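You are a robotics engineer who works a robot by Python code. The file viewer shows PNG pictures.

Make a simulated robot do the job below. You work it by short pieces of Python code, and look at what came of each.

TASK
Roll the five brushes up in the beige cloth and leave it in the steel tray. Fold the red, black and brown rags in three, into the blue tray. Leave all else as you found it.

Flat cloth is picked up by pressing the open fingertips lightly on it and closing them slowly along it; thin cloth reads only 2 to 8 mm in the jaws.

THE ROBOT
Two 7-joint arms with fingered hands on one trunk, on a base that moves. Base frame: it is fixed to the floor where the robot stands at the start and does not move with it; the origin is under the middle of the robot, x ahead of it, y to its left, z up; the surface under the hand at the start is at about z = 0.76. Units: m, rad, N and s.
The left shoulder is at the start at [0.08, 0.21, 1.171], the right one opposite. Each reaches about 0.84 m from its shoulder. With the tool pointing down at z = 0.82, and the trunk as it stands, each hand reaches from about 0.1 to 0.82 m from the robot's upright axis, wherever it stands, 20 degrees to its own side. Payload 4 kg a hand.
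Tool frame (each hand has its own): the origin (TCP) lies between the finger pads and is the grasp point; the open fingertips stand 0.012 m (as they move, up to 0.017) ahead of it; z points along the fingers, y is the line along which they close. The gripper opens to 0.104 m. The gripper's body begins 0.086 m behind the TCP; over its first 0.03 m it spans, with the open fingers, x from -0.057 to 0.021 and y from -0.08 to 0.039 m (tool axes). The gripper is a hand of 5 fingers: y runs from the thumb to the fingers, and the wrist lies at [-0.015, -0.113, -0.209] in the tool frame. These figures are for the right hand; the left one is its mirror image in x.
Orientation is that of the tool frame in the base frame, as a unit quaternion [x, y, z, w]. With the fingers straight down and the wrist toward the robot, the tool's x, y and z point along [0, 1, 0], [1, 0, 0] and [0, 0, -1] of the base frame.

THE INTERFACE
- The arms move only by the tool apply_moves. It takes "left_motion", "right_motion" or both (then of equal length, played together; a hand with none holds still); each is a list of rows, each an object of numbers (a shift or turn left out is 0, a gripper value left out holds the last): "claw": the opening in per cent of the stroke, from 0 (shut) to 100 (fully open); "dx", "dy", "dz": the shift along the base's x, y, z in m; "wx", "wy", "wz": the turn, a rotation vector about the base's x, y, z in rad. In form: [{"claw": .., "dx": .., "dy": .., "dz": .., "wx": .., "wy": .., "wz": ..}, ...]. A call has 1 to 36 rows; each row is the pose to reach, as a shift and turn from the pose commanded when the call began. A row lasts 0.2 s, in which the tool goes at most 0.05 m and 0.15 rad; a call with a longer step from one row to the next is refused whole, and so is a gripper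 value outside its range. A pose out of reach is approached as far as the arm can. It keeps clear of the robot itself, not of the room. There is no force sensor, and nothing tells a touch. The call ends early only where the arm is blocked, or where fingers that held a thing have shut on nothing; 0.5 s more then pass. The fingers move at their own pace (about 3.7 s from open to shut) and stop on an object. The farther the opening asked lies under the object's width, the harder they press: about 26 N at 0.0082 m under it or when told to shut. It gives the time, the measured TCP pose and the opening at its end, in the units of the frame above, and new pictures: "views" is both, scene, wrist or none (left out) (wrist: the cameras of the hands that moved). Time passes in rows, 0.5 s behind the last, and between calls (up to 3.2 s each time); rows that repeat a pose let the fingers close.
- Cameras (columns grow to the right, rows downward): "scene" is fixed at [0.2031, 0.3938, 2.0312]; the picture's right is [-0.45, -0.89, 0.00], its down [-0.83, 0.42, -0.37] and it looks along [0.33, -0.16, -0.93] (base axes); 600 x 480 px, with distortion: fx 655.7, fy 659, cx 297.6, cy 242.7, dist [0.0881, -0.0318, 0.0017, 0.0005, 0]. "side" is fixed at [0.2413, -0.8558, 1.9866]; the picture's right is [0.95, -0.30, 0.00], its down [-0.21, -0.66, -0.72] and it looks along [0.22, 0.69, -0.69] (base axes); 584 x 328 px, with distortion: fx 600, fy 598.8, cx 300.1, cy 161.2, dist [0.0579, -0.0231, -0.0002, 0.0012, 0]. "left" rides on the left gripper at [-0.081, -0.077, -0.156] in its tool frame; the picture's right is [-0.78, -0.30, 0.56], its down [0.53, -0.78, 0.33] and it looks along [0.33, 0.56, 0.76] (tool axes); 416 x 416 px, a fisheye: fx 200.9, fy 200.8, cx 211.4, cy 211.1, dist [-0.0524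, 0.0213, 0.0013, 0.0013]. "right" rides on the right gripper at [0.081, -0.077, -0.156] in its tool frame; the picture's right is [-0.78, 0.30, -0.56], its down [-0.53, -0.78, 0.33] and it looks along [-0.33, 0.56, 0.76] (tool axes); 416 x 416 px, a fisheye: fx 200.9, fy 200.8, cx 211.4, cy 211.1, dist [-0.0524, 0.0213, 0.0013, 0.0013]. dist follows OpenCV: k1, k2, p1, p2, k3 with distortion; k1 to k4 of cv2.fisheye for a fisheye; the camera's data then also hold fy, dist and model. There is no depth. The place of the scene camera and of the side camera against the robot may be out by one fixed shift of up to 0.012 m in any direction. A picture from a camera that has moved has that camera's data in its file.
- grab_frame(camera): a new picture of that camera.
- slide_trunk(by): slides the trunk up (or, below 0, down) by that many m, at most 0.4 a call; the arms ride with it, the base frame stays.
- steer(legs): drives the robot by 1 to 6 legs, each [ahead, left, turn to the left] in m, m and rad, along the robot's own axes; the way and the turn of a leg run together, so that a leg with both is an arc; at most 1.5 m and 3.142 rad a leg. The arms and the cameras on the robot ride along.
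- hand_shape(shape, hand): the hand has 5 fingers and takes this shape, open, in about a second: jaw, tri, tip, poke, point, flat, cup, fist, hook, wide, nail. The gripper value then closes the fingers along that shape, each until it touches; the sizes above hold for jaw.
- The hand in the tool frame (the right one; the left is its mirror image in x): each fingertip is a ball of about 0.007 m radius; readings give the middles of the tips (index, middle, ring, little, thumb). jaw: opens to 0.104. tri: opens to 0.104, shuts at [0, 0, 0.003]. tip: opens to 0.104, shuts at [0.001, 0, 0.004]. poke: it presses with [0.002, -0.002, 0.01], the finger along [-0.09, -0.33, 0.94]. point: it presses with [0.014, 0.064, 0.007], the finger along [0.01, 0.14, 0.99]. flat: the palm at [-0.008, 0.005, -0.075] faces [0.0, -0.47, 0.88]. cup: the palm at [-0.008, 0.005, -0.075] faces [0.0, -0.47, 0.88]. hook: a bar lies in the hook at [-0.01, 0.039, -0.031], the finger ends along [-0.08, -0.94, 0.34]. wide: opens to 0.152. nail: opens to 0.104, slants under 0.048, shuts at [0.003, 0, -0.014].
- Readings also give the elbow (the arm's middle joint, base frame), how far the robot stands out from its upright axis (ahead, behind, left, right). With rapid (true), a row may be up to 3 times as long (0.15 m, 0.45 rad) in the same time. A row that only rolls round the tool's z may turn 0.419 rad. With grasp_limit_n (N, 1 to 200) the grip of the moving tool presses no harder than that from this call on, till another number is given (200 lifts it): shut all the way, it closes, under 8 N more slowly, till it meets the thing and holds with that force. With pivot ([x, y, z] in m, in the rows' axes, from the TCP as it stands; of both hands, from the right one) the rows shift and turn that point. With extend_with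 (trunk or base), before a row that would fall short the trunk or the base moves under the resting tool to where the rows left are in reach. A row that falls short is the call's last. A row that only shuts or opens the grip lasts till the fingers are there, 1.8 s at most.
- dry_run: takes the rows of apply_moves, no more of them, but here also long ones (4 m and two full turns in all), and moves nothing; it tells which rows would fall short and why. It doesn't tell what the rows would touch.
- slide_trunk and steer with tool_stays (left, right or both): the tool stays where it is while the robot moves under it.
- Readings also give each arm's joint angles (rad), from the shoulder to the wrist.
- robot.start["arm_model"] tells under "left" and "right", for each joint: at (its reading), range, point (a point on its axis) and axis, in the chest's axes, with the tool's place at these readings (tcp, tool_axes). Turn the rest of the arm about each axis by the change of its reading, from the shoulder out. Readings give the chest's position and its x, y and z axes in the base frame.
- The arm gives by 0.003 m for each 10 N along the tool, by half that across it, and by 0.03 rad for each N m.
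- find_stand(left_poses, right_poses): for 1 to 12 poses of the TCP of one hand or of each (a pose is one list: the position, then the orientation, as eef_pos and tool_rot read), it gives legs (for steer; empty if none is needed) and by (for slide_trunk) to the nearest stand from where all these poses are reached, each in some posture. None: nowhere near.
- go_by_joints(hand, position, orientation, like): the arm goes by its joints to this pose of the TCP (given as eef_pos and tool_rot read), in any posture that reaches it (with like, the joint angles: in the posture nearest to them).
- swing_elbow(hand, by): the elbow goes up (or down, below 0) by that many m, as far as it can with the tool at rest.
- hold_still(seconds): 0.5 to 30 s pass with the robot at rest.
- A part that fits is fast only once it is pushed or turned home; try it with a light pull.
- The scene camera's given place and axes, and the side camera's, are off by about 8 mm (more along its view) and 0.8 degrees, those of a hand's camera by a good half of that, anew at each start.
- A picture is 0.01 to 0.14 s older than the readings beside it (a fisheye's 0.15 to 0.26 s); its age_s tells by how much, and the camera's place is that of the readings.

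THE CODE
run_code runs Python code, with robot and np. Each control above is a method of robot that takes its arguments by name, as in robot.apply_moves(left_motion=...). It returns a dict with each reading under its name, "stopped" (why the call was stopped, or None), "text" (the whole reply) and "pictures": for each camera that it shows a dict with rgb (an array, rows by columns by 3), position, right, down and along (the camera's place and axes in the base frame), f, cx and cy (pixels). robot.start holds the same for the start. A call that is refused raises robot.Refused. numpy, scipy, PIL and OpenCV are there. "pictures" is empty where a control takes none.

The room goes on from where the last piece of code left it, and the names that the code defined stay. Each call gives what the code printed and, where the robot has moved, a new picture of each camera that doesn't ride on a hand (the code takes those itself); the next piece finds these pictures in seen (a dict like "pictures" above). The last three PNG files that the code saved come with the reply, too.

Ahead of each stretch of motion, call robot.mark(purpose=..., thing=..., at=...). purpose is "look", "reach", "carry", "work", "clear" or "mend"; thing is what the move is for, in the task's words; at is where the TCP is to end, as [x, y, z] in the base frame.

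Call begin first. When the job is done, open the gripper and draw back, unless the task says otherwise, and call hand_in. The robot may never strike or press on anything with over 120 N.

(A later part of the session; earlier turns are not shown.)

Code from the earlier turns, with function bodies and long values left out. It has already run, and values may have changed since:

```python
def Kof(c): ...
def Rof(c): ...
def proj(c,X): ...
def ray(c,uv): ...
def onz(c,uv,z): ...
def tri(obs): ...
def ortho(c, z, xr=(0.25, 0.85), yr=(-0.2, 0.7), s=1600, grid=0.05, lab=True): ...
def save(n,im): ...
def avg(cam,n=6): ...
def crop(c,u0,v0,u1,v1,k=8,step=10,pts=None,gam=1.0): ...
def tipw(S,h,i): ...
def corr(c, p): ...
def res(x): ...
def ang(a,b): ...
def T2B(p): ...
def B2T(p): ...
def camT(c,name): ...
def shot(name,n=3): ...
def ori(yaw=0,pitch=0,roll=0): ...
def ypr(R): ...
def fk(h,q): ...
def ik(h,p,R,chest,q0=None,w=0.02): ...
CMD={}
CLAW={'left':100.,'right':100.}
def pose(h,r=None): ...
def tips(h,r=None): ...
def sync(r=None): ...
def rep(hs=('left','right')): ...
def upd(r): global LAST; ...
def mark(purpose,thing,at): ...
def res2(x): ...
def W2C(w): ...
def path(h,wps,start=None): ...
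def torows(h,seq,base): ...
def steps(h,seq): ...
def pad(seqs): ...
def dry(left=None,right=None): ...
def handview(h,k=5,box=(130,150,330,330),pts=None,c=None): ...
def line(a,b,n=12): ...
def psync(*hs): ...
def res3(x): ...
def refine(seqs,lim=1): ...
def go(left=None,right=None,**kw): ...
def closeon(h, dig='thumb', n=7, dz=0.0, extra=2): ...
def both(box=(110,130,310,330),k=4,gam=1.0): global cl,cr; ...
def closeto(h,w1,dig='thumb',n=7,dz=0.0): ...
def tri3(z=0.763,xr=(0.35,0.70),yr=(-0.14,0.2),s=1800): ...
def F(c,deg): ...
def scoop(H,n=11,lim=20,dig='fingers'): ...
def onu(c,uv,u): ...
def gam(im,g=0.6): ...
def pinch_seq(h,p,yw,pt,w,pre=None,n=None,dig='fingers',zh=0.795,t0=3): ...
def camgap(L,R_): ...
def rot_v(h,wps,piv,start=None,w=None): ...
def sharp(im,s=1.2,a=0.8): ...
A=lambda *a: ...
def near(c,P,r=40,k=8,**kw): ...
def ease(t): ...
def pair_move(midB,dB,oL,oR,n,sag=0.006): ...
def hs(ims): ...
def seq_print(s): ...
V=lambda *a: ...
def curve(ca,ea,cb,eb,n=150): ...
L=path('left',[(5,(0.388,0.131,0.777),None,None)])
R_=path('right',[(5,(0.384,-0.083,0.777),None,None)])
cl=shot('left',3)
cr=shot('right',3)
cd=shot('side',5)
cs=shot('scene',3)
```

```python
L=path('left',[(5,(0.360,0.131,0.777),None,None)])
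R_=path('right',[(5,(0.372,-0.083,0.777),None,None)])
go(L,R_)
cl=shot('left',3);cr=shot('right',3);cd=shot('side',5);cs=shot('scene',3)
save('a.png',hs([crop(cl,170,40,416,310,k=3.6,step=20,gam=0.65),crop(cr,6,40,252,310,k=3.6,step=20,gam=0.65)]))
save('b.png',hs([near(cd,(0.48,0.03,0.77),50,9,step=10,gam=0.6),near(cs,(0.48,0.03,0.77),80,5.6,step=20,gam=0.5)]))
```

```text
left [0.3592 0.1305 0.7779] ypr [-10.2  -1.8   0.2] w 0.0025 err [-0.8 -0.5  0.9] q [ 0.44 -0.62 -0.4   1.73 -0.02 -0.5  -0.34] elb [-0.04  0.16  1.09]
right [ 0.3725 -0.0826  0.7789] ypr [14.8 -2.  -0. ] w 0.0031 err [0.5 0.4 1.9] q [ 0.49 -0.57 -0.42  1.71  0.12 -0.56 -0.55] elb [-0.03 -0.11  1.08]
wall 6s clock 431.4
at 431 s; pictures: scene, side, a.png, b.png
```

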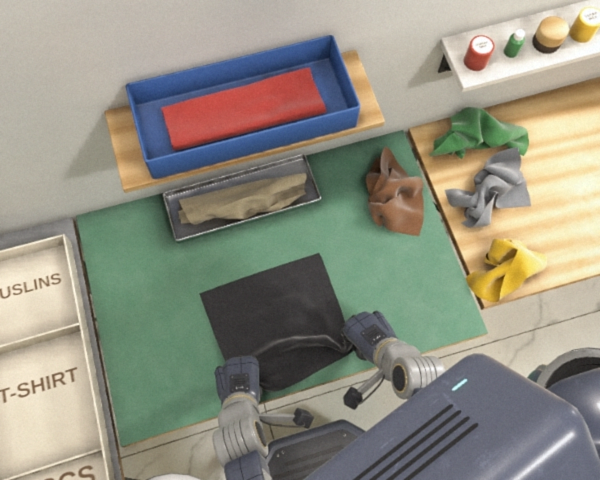

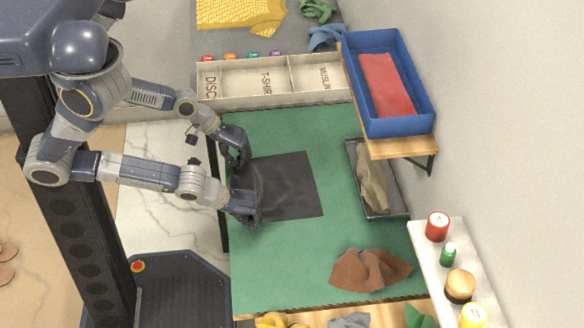

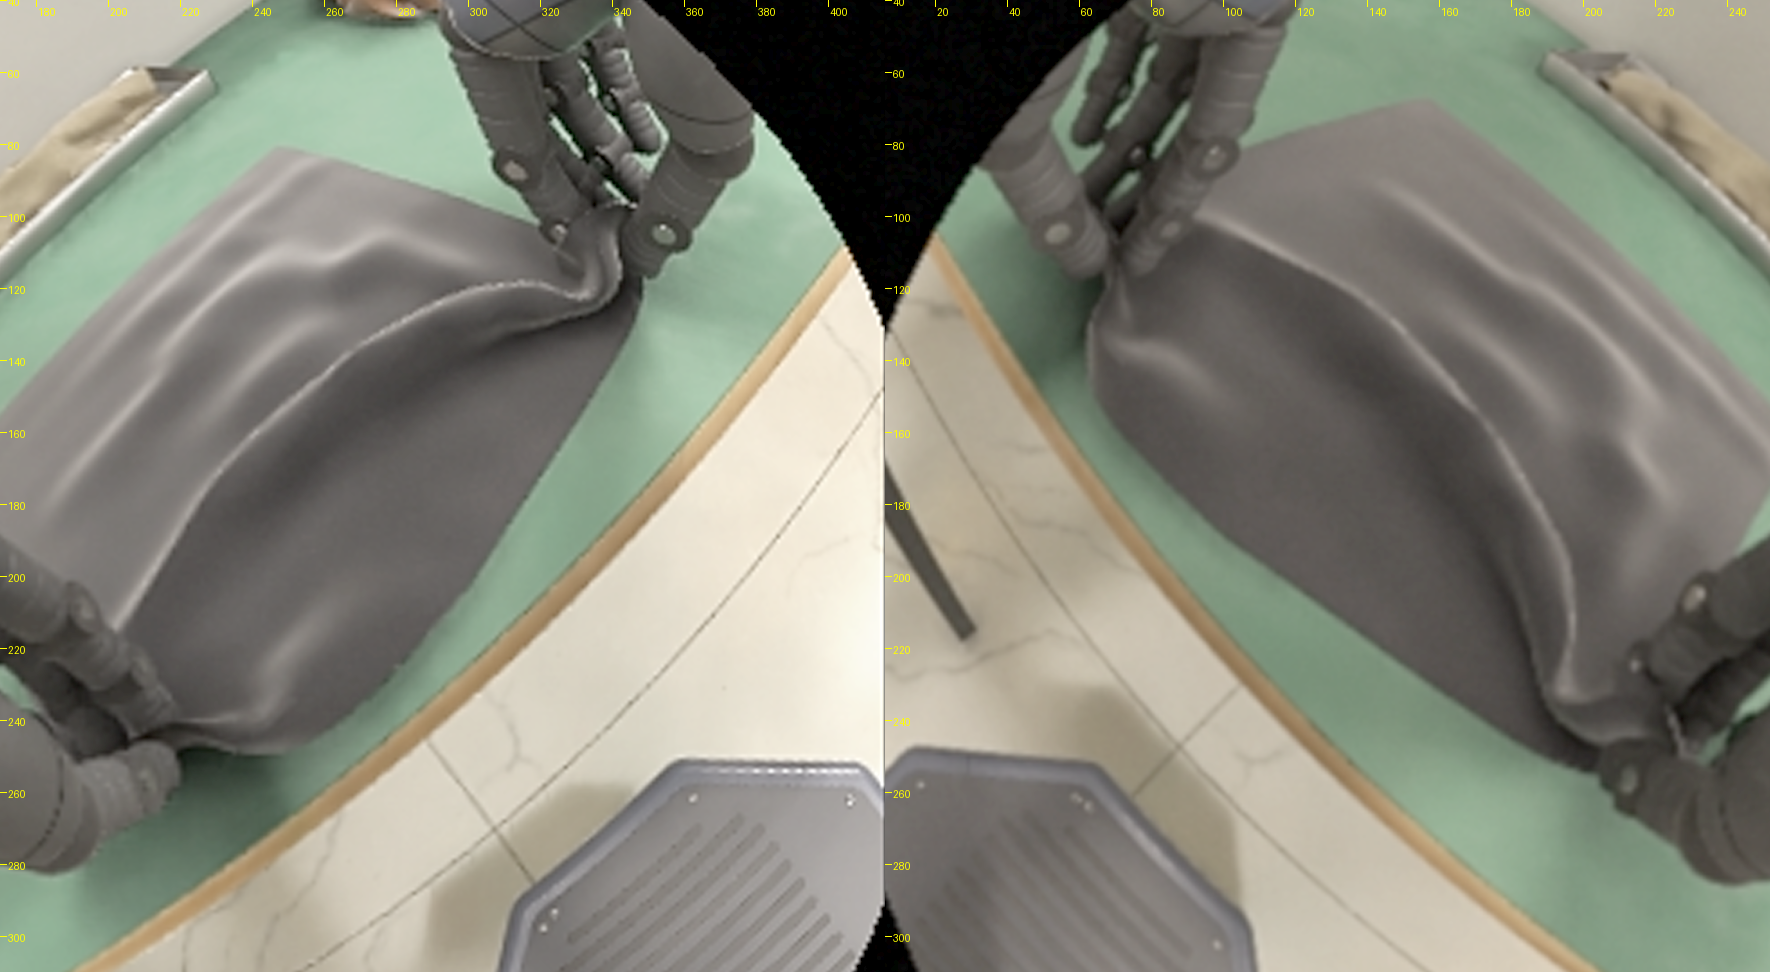

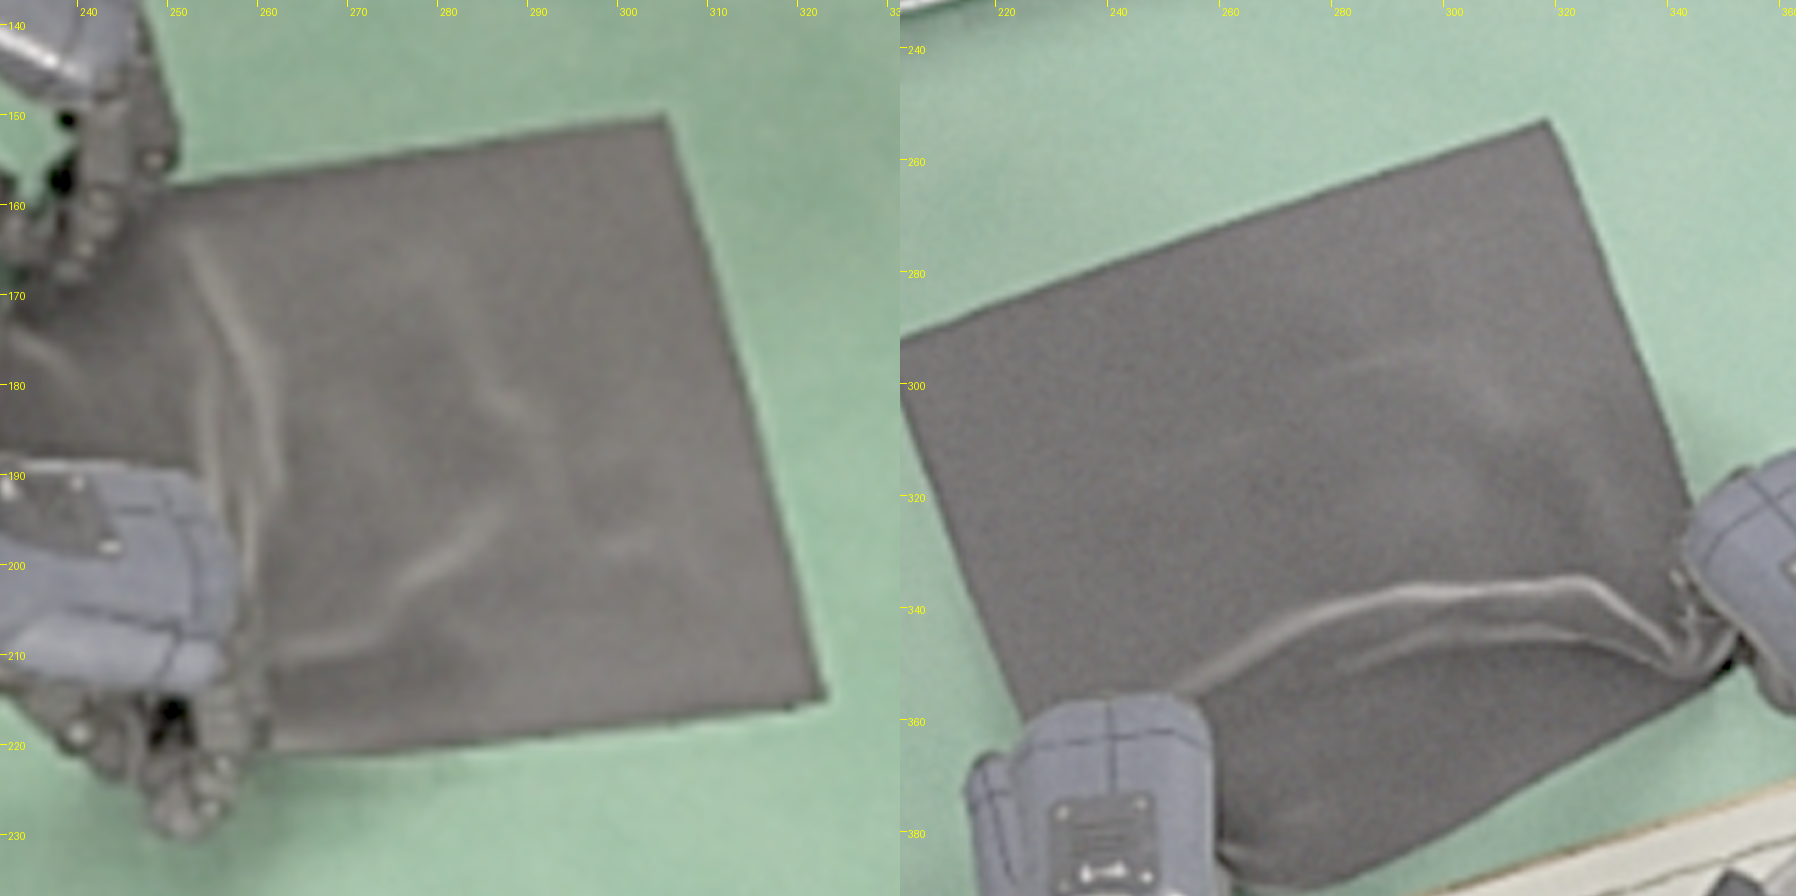

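```python
FL=onz(cs,A(201,293.5),0.762)[0];FR=onz(cs,A(319,253),0.762)[0]
print(FL,FR,onz(cr,A(156,67.3),0.762),onz(cl,A(247,80.5),0.762),np.linalg.norm(FL-FR))
ev=(FL-FR)/np.linalg.norm(FL-FR);eu=V(ev[1],-ev[0],0);an=np.degrees(np.arctan2(eu[1],eu[0]));print('angle',an)
pL=FL-0.079*eu-0.020*ev;pR=FR-0.079*eu+0.020*ev;print(pL,pR)
L=path('left',[(4,(0.347,0.134,0.777),None,0.030),(7,(0.347,0.137,0.812),None,0.036),(10,(0.42,0.14,0.83),None,None),(14,np.r_[pL[:2],0.80],(an-5,-1.8),0.042)])
R_=path('right',[(4,(0.364,-0.088,0.777),None,0.028),(7,(0.362,-0.105,0.812),None,0.036),(10,(0.43,-0.09,0.83),None,None),(14,np.r_[pR[:2],0.80],(an+5,-1.8),0.042)])
print(camgap(L,R_))
mark('reach','black rag, side margins',np.r_[pL[:2],0.767])
go(L,R_)
cl=shot('left',3);cr=shot('right',3);cd=shot('side',5);cs=shot('scene',3)
save('a.png',hs([crop(cl,170,100,416,400,k=3.6,step=20,gam=0.65),crop(cr,6,100,252,400,k=3.6,step=20,gam=0.65)]))
save('b.png',hs([ortho(c,0.763,(0.30,0.62),(-0.14,0.2),1900,0.02) for c in (cs,cl,cr)]))
```

```text
[0.5648 0.1769 0.762 ] [ 0.5804 -0.0771  0.762 ] [[0.5639 0.1799 0.762 ]] [[ 0.5747 -0.0758  0.762 ]] 0.25447669543742074
angle 3.5115806133974528
[0.4872 0.1521 0.762 ] [ 0.5004 -0.0619  0.762 ]
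0.06736265573840138
left [0.4869 0.1527 0.8004] ypr [-1.4 -1.6  0.2] w 0.0412 err [-0.3  0.5  0.4] q [ 0.62 -0.2  -0.72  1.58 -0.22 -0.76  0.13] elb [0.07 0.2  1.03]
right [ 0.5009 -0.0612  0.8011] ypr [ 8.4 -1.6 -0.1] w 0.0425 err [0.6 0.7 1.1] q [ 0.58 -0.06 -0.9   1.5  -0.19 -0.8   0.22] elb [ 0.1  -0.18  1.02]
wall 9s clock 434.8
at 435 s; pictures: scene, side, a.png, b.png
```

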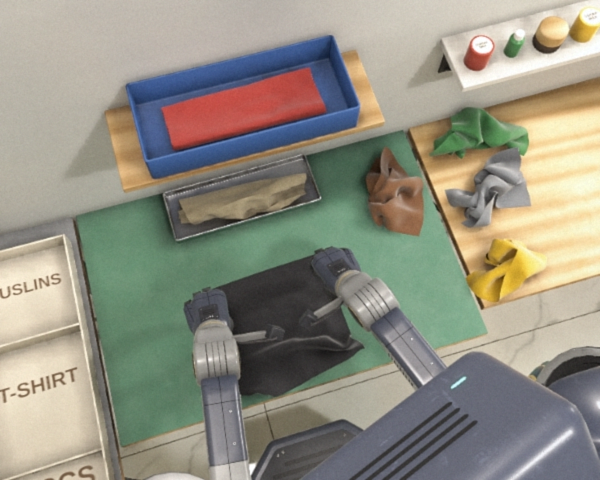

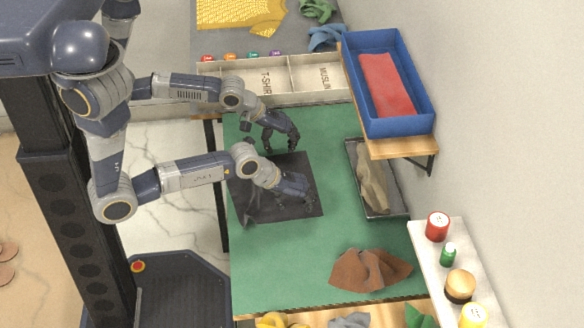

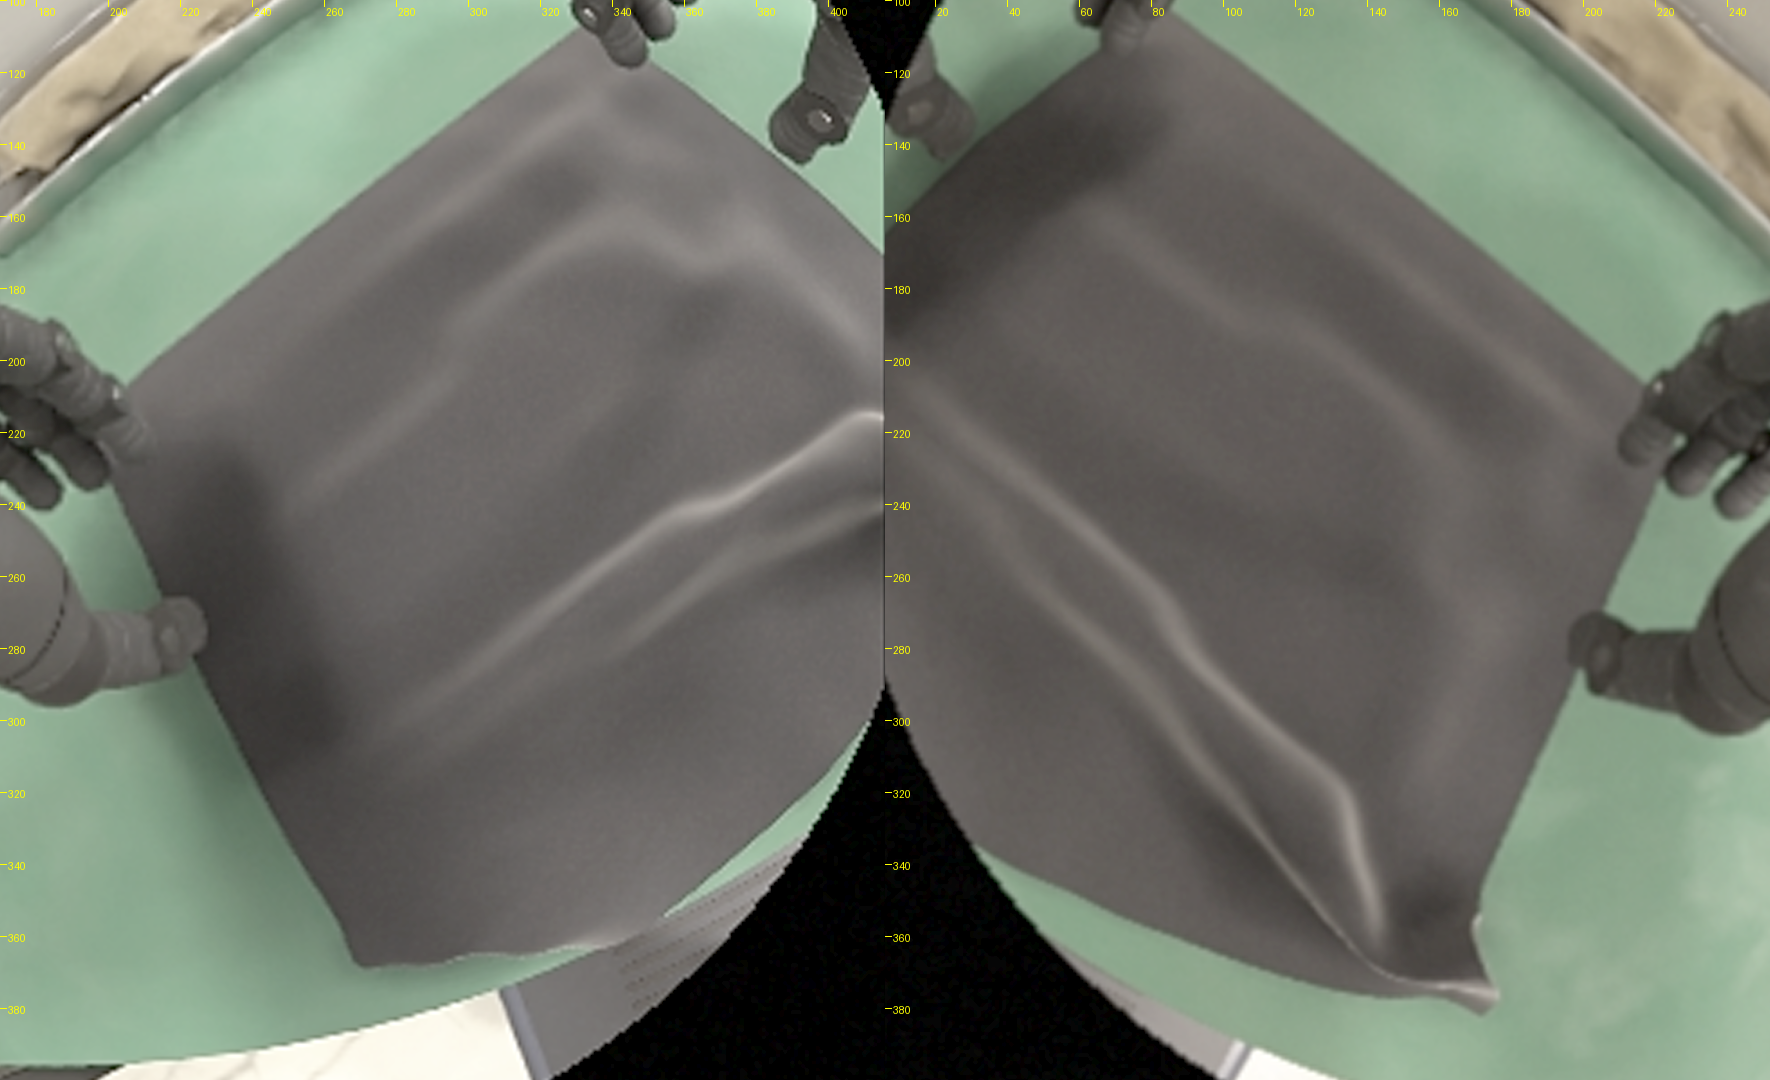

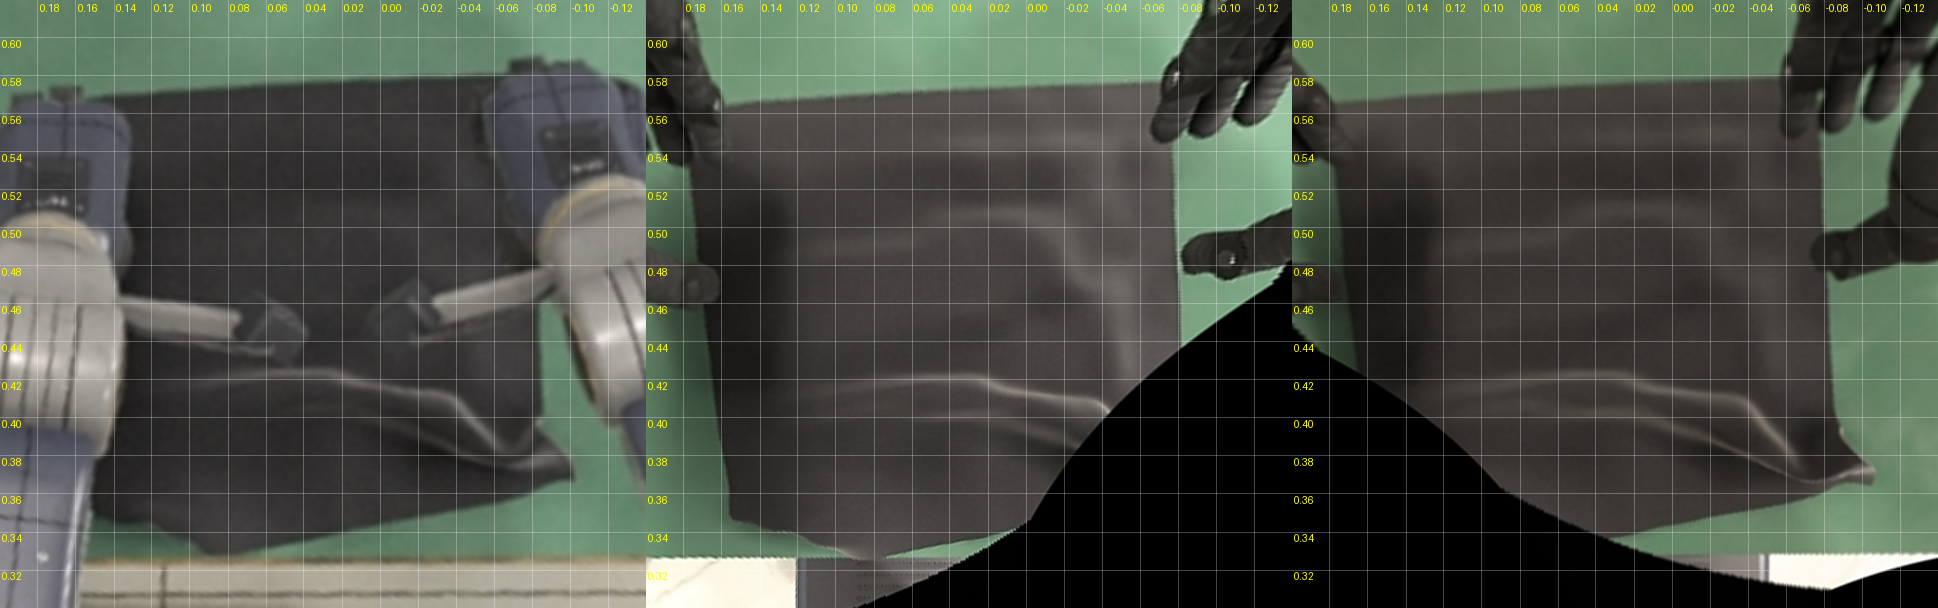

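```python
def pinch_here(h,p,yw,pt,n=11,dig='fingers'):
    p=V(*p)
    s=path(h,[(3,np.r_[p[:2],p[2]+0.008],(yw,pt),None),(5,p,None,None)])
    c0,k0=CMD[h],CLAW[h];CMD[h]=(s[-1][0],s[-1][1]);CLAW[h]=s[-1][2]
    s+=closeto(h,0.0,dig,n);CMD[h],CLAW[h]=c0,k0
    return s
L=pinch_here('left',(0.4865,0.1520,0.7668),-1.3,-1.9);R_=pinch_here('right',(0.4993,-0.0610,0.7672),8.3,-1.9)
go(L,R_,grasp_limit_n=10)
cl=shot('left',3);cr=shot('right',3)
save('a.png',hs([crop(cl,170,100,416,400,k=3.6,step=20,gam=0.65),crop(cr,6,100,252,400,k=3.6,step=20,gam=0.65)]))
save('b.png',hs([ortho(c,0.763,(0.30,0.62),(-0.14,0.2),1900,0.02) for c in (cl,cr)]))
```

```text
left [0.5077 0.1517 0.7695] ypr [-1.4 -1.9  0.4] w 0.0133 err [0.2 0.1 2.6] q [ 0.61 -0.08 -0.78  1.41 -0.22 -0.68  0.25] elb [0.1  0.22 1.02]
right [ 0.5211 -0.0579  0.7705] ypr [ 8.4 -2.3  0.2] w 0.0130 err [1.  0.1 3.2] q [ 0.53  0.05 -0.93  1.32 -0.18 -0.7   0.36] elb [ 0.13 -0.2   1.02]
wall 18s clock 438.5
at 438 s; pictures: scene, side, a.png, b.png
```

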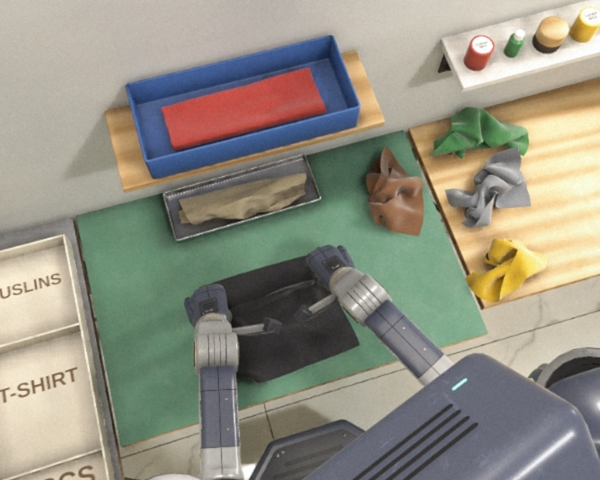

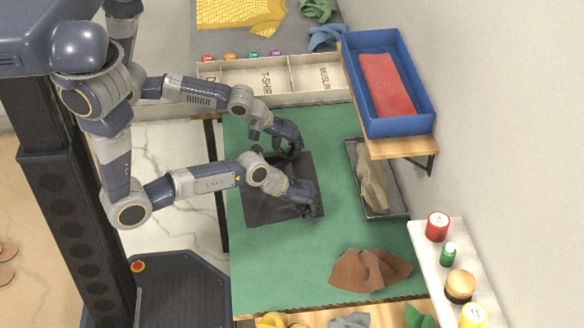

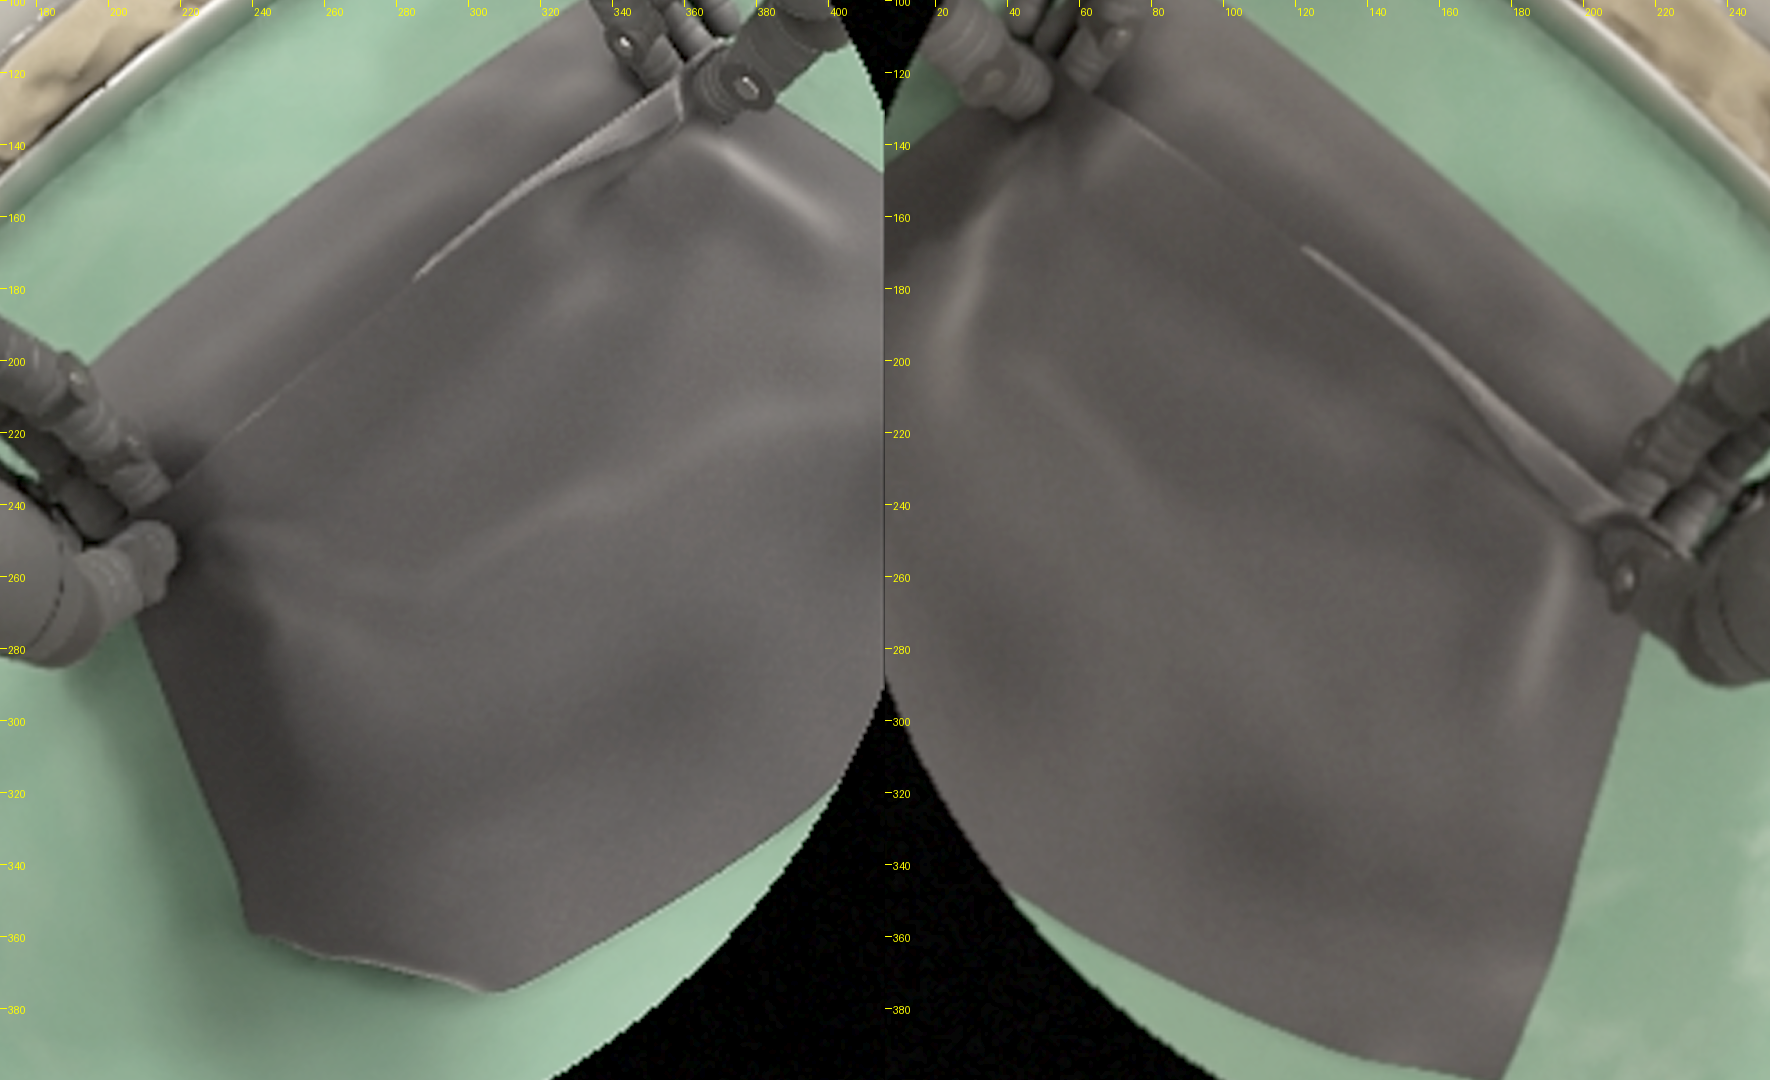

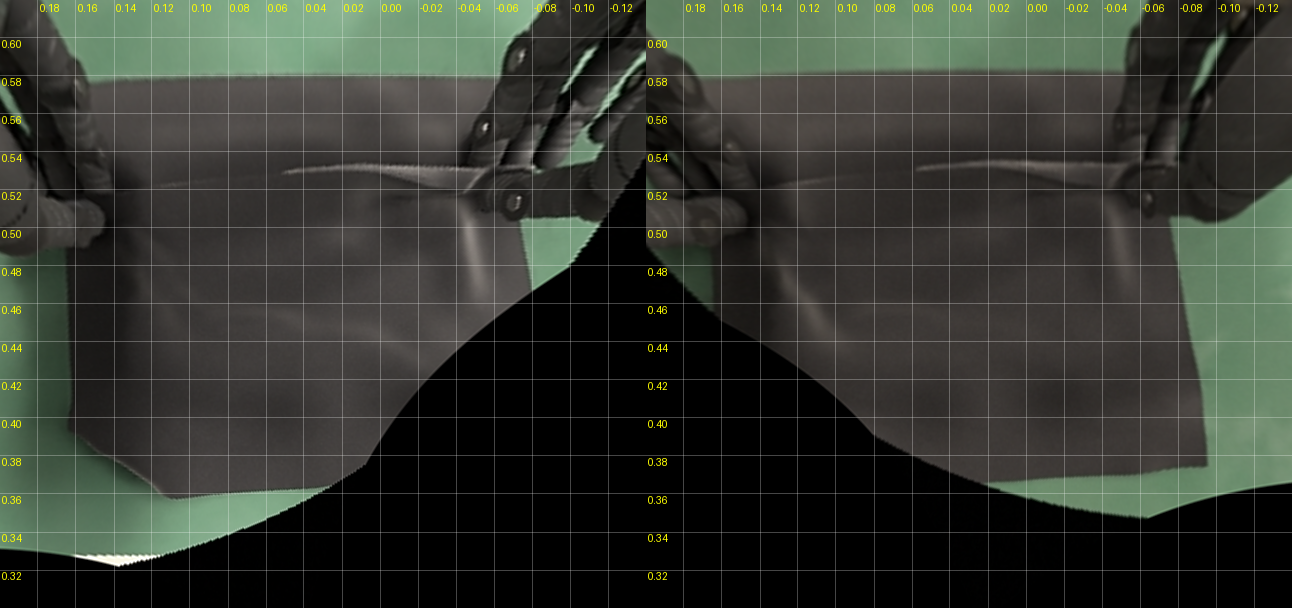

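```python
L=path('left',[(3,(0.512,0.151,0.80),(-2,-3),None),(9,(0.535,0.142,0.95),(-4,-12),None),(16,(0.56,0.1265,1.15),(-6,-22),None)])
R_=path('right',[(3,(0.523,-0.060,0.80),(8,-3),None),(9,(0.540,-0.070,0.95),(7,-12),None),(16,(0.56,-0.0860,1.15),(6,-22),None)])
print(camgap(L,R_))
mark('work','black rag',L[-1][0])
go(L,R_)
cl=shot('left',3);cr=shot('right',3);cd=shot('side',5);cs=shot('scene',3)
save('a.png',hs([crop(cl,170,100,416,400,k=3.6,step=20,gam=0.65),crop(cr,6,100,252,400,k=3.6,step=20,gam=0.65)]))
save('b.png',hs([near(cd,(0.56,0.03,1.05),60,7,step=10,gam=0.6),near(cs,(0.56,0.03,1.08),90,4.7,step=20,gam=0.5)]))
```

```text
0.06260142968580493
left [0.56   0.1258 1.1509] ypr [ -6.1 -21.7  -0. ] w 0.0071 err [ 0.  -0.7  0.9] q [ 0.36  0.57 -0.75  2.14  0.02 -1.59  0.43] elb [0.27 0.3  1.06]
right [ 0.5606 -0.086   1.151 ] ypr [  5.9 -21.9   0. ] w 0.0081 err [ 0.6 -0.   1. ] q [ 0.4   0.59 -0.8   2.13  0.06 -1.57  0.45] elb [ 0.27 -0.26  1.06]
wall 19s clock 442.2
at 443 s; pictures: scene, side, a.png, b.png
```

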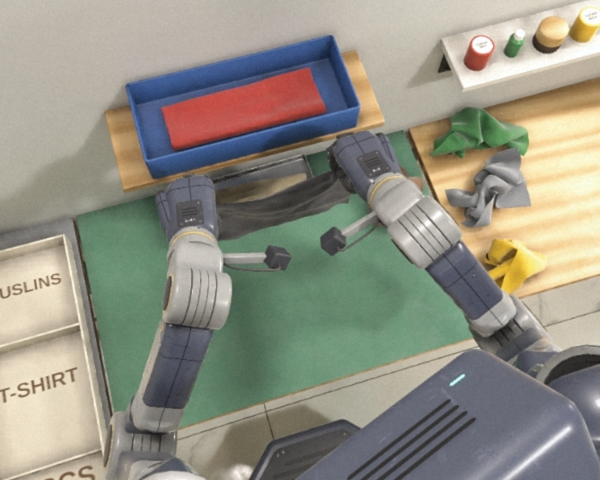

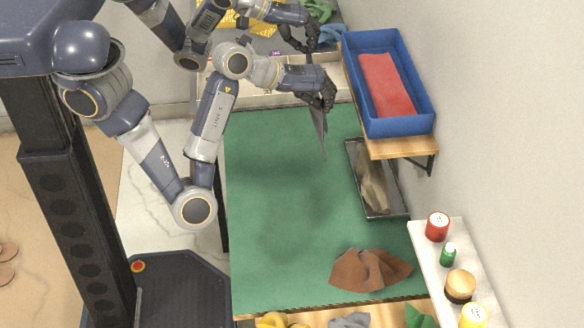

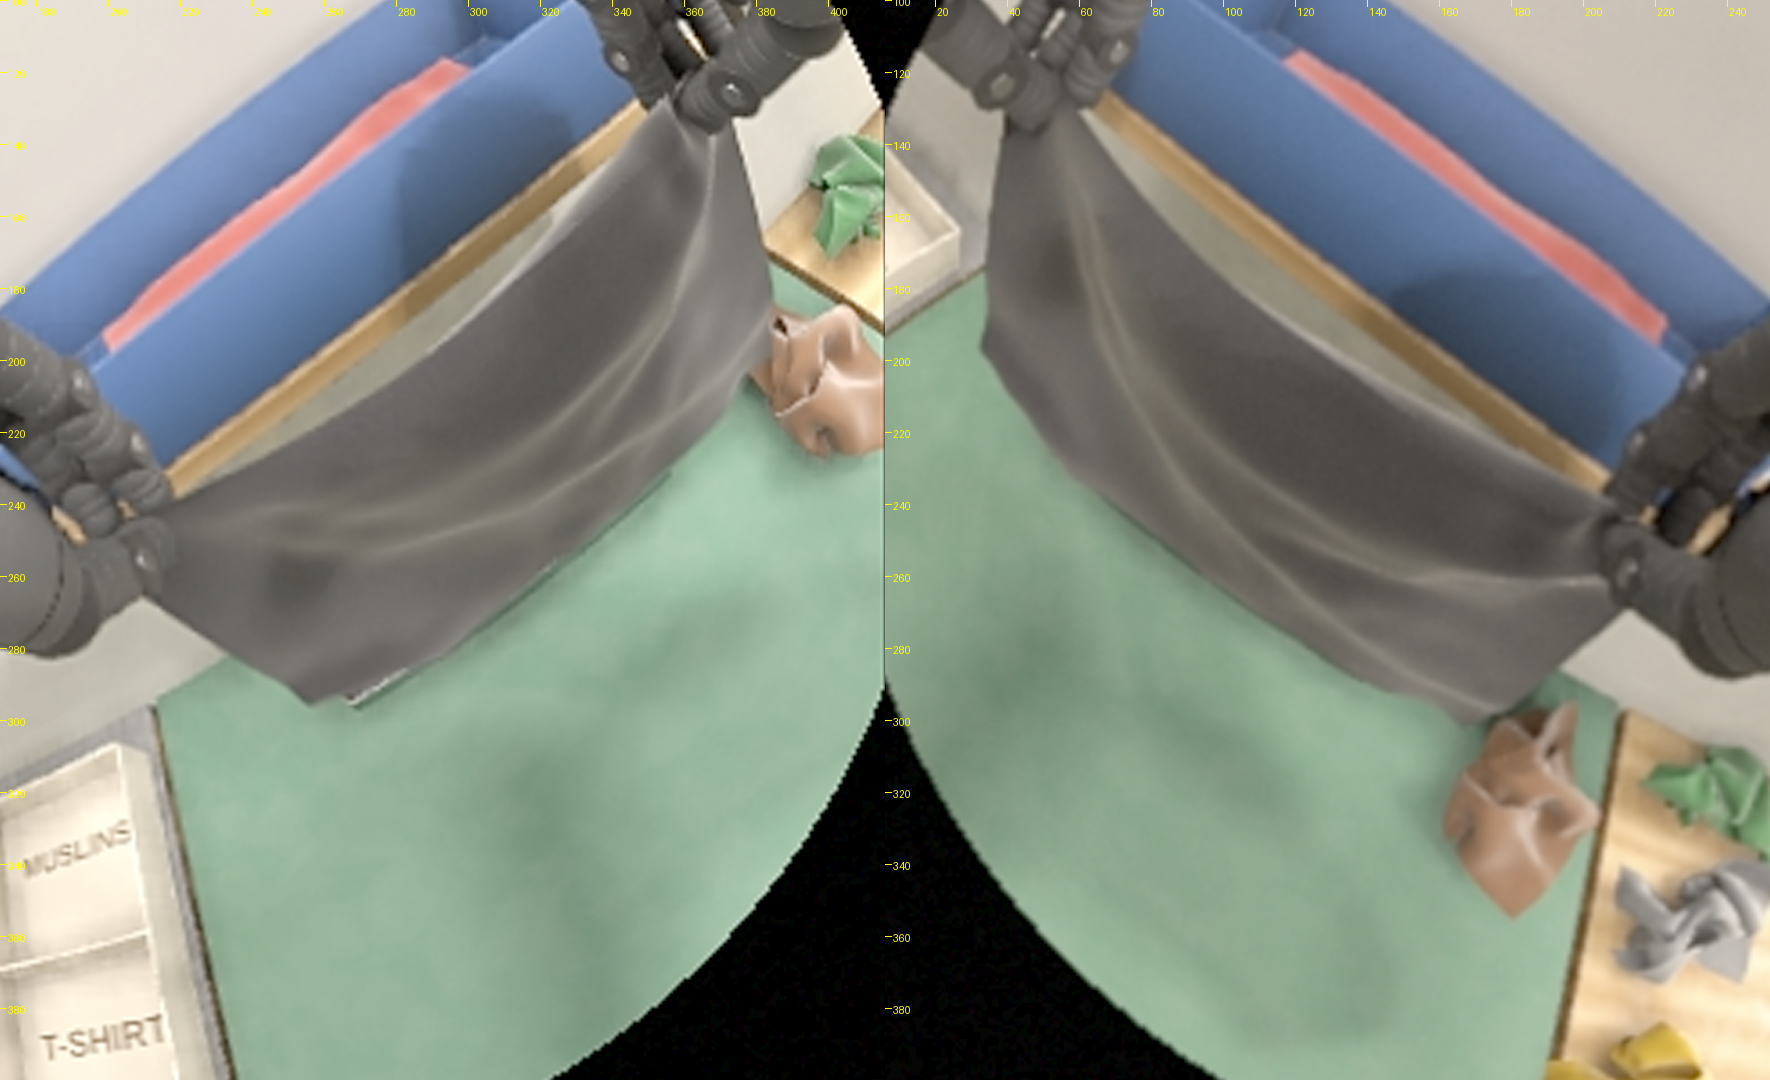

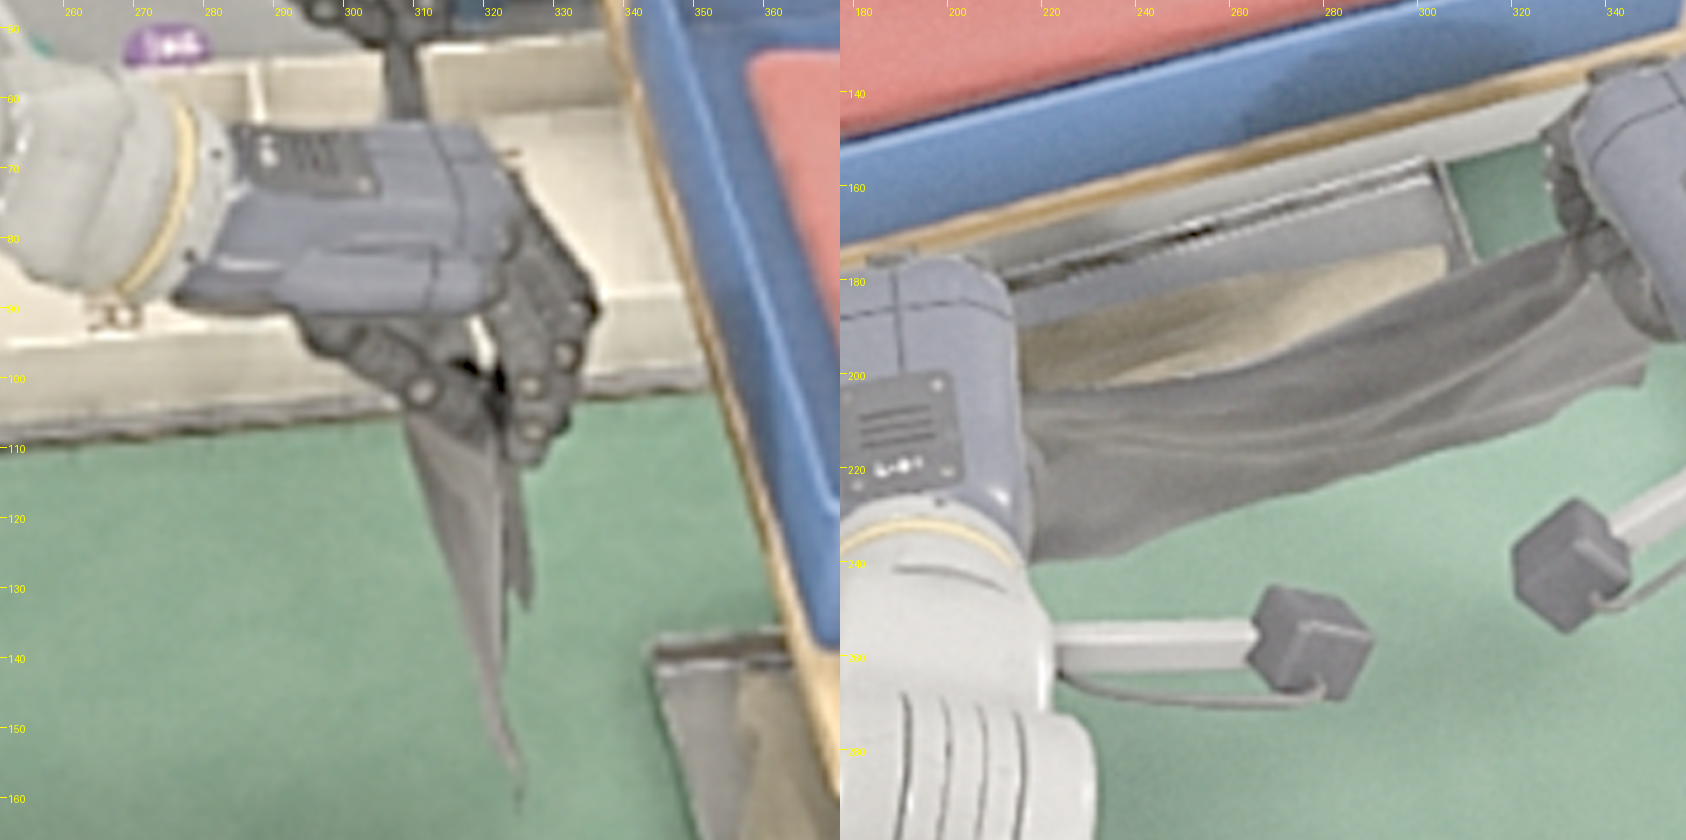

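```python
print('LL',tri([(cl,A(256,295.5)),(cr,A(32.5,196.5))]))
print('LR',tri([(cr,A(167.5,300.5)),(cd,A(325,162)),(cs,A(348,203))]))
X=curve(cl,[(270,291),(285,286),(300,277),(320,262),(345,241),(370,216)],cr,[(33,197),(42,210),(55,229),(75,246),(100,264),(125,282),(140,291),(155,294),(167,300)])
print('inner flap R corner',onu(cd,A(326,133.5),0.57), tri([(cd,A(326,133.5)),(cs,A(*proj(cs,V(0.57,-0.104,1.08)[None])[0]))]))
save('a.png',hs([crop(sharp(cl['rgb']),200,230,320,320,k=7.5,step=10,gam=0.55),crop(sharp(cr['rgb']),10,150,130,240,k=7.5,step=10,gam=0.55)]))
```

```text
LL (array([0.5594, 0.1413, 1.0257]), [0.0014, 0.0014])
LR (array([ 0.5733, -0.1154,  0.9984]), [0.0024, 0.0001, 0.0025])
(270, 291) [ 45.8 215.5] [0.5929 0.139  0.9532] [0.0, 0.0]
(285, 286) [ 54.8 228.7] [0.5925 0.1127 0.9399] [0.0001, 0.0001]
(300, 277) [ 74.1 245.2] [0.6464 0.0894 0.8355] [0.0001, 0.0001]
(320, 262) [ 98.  262.6] [0.695  0.0253 0.748 ] [0.0001, 0.0001]
(345, 241) [119.5 278. ] [ 0.6303 -0.0412  0.8725] [0.0, 0.0]
(370, 216) [139.4 290.6] [ 0.5605 -0.0659  1.0076] [0.0002, 0.0002]
inner flap R corner [ 0.57   -0.1339  1.1046] (array([ 0.5736, -0.1046,  1.0768]), [0.002, 0.002])
at 443 s; pictures: a.png
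```

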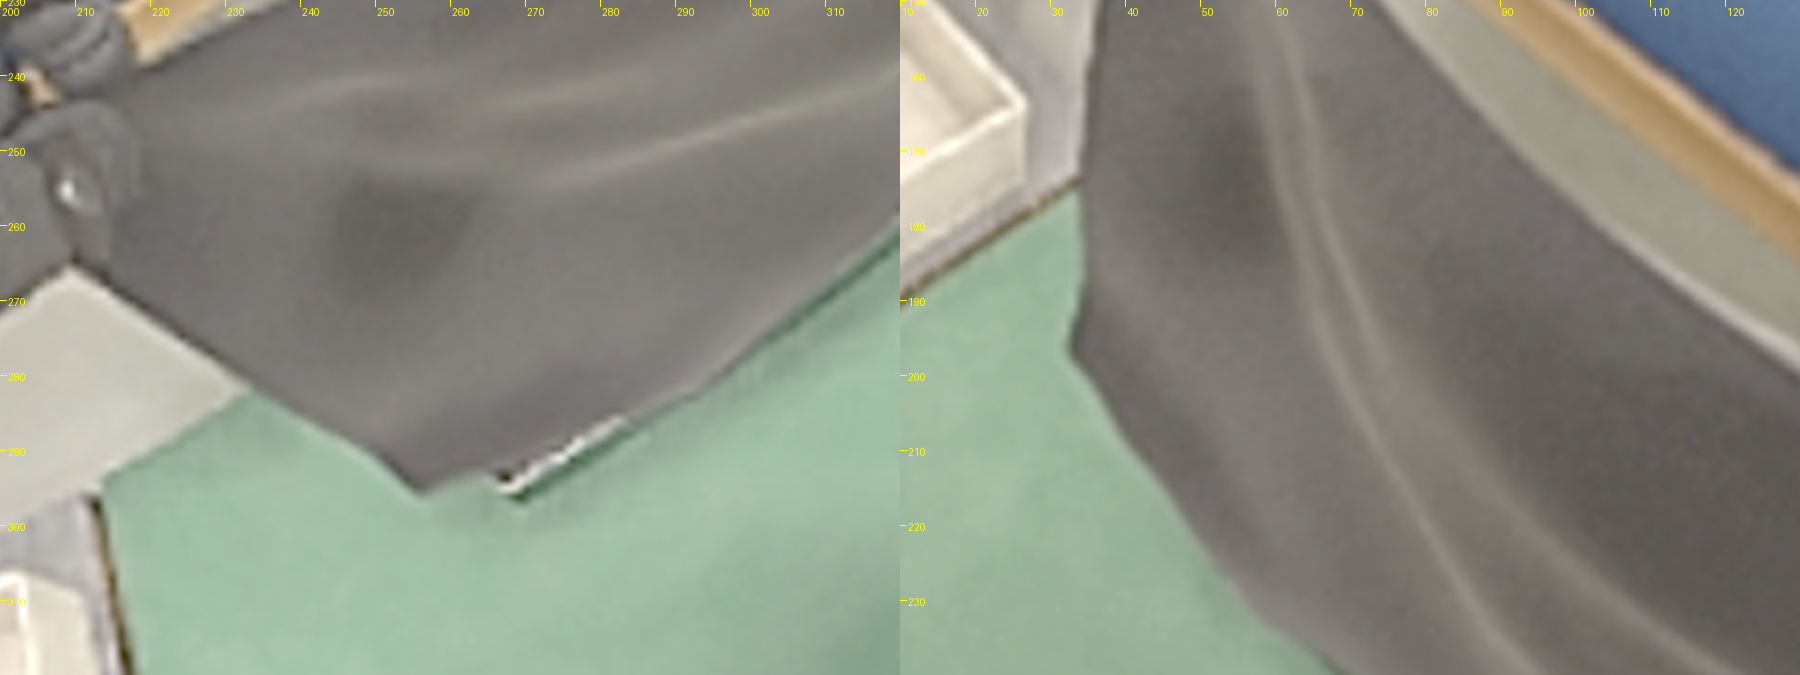

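```python
def two(wps,vL=0.1265,vR=-0.086,yaw=6):
    L=path('left',[(t,(u,vL,z),(-yaw,pt),w) for t,u,z,pt,w in wps]);R_=path('right',[(t,(u,vR,z),(yaw,pt),w) for t,u,z,pt,w in wps]);return L,R_
L,R_=two([(4,0.635,1.188,-26,None),(8,0.705,1.203,-30,None),(12,0.752,1.262,-35,None),(16,0.757,1.303,-38,None)])
dry(L,R_)
mark('carry','black rag',L[-1][0])
go(L,R_)
cl=shot('left',3);cr=shot('right',3);cd=shot('side',5);cs=shot('scene',3)
save('a.png',hs([crop(cl,170,100,416,400,k=3.6,step=20,gam=0.65),crop(cr,6,100,252,400,k=3.6,step=20,gam=0.65)]))
save('b.png',hs([near(cd,(0.74,0.03,1.18),60,7,step=10,gam=0.6),near(cs,(0.74,0.03,1.18),110,3.8,step=20,gam=0.6)]))
```

```text
{'left': array([0.028, 0.024]), 'right': array([0.028, 0.024])} 16
every row is in reach
left fingertips at the last pose, as now bent (base frame): [[0.827, 0.277, 1.307], [0.832, 0.294, 1.307], [0.832, 0.31, 1.307], [0.831, 0.327, 1.318], [0.817, 0.286, 1.3]]
right fingertips at the last pose, as now bent (base frame): [[0.794, 0.082, 1.308], [0.792, 0.065, 1.308], [0.787, 0.048, 1.307], [0.779, 0.034, 1.318], [0.78, 0.078, 1.3]]
left [0.7568 0.1263 1.3037] ypr [ -6.1 -37.8   0. ] w 0.0071 err [-0.2 -0.2  0.7] q [ 0.22  1.12 -0.57  1.48  0.18 -1.18  0.42] elb [0.39 0.3  1.17]
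right [ 0.7572 -0.0859  1.3037] ypr [  5.8 -37.9   0. ] w 0.0081 err [0.2 0.1 0.7] q [ 0.23  1.14 -0.61  1.47  0.21 -1.16  0.44] elb [ 0.39 -0.26  1.18]
wall 23s clock 447.0
at 448 s; pictures: scene, side, a.png, b.png
```

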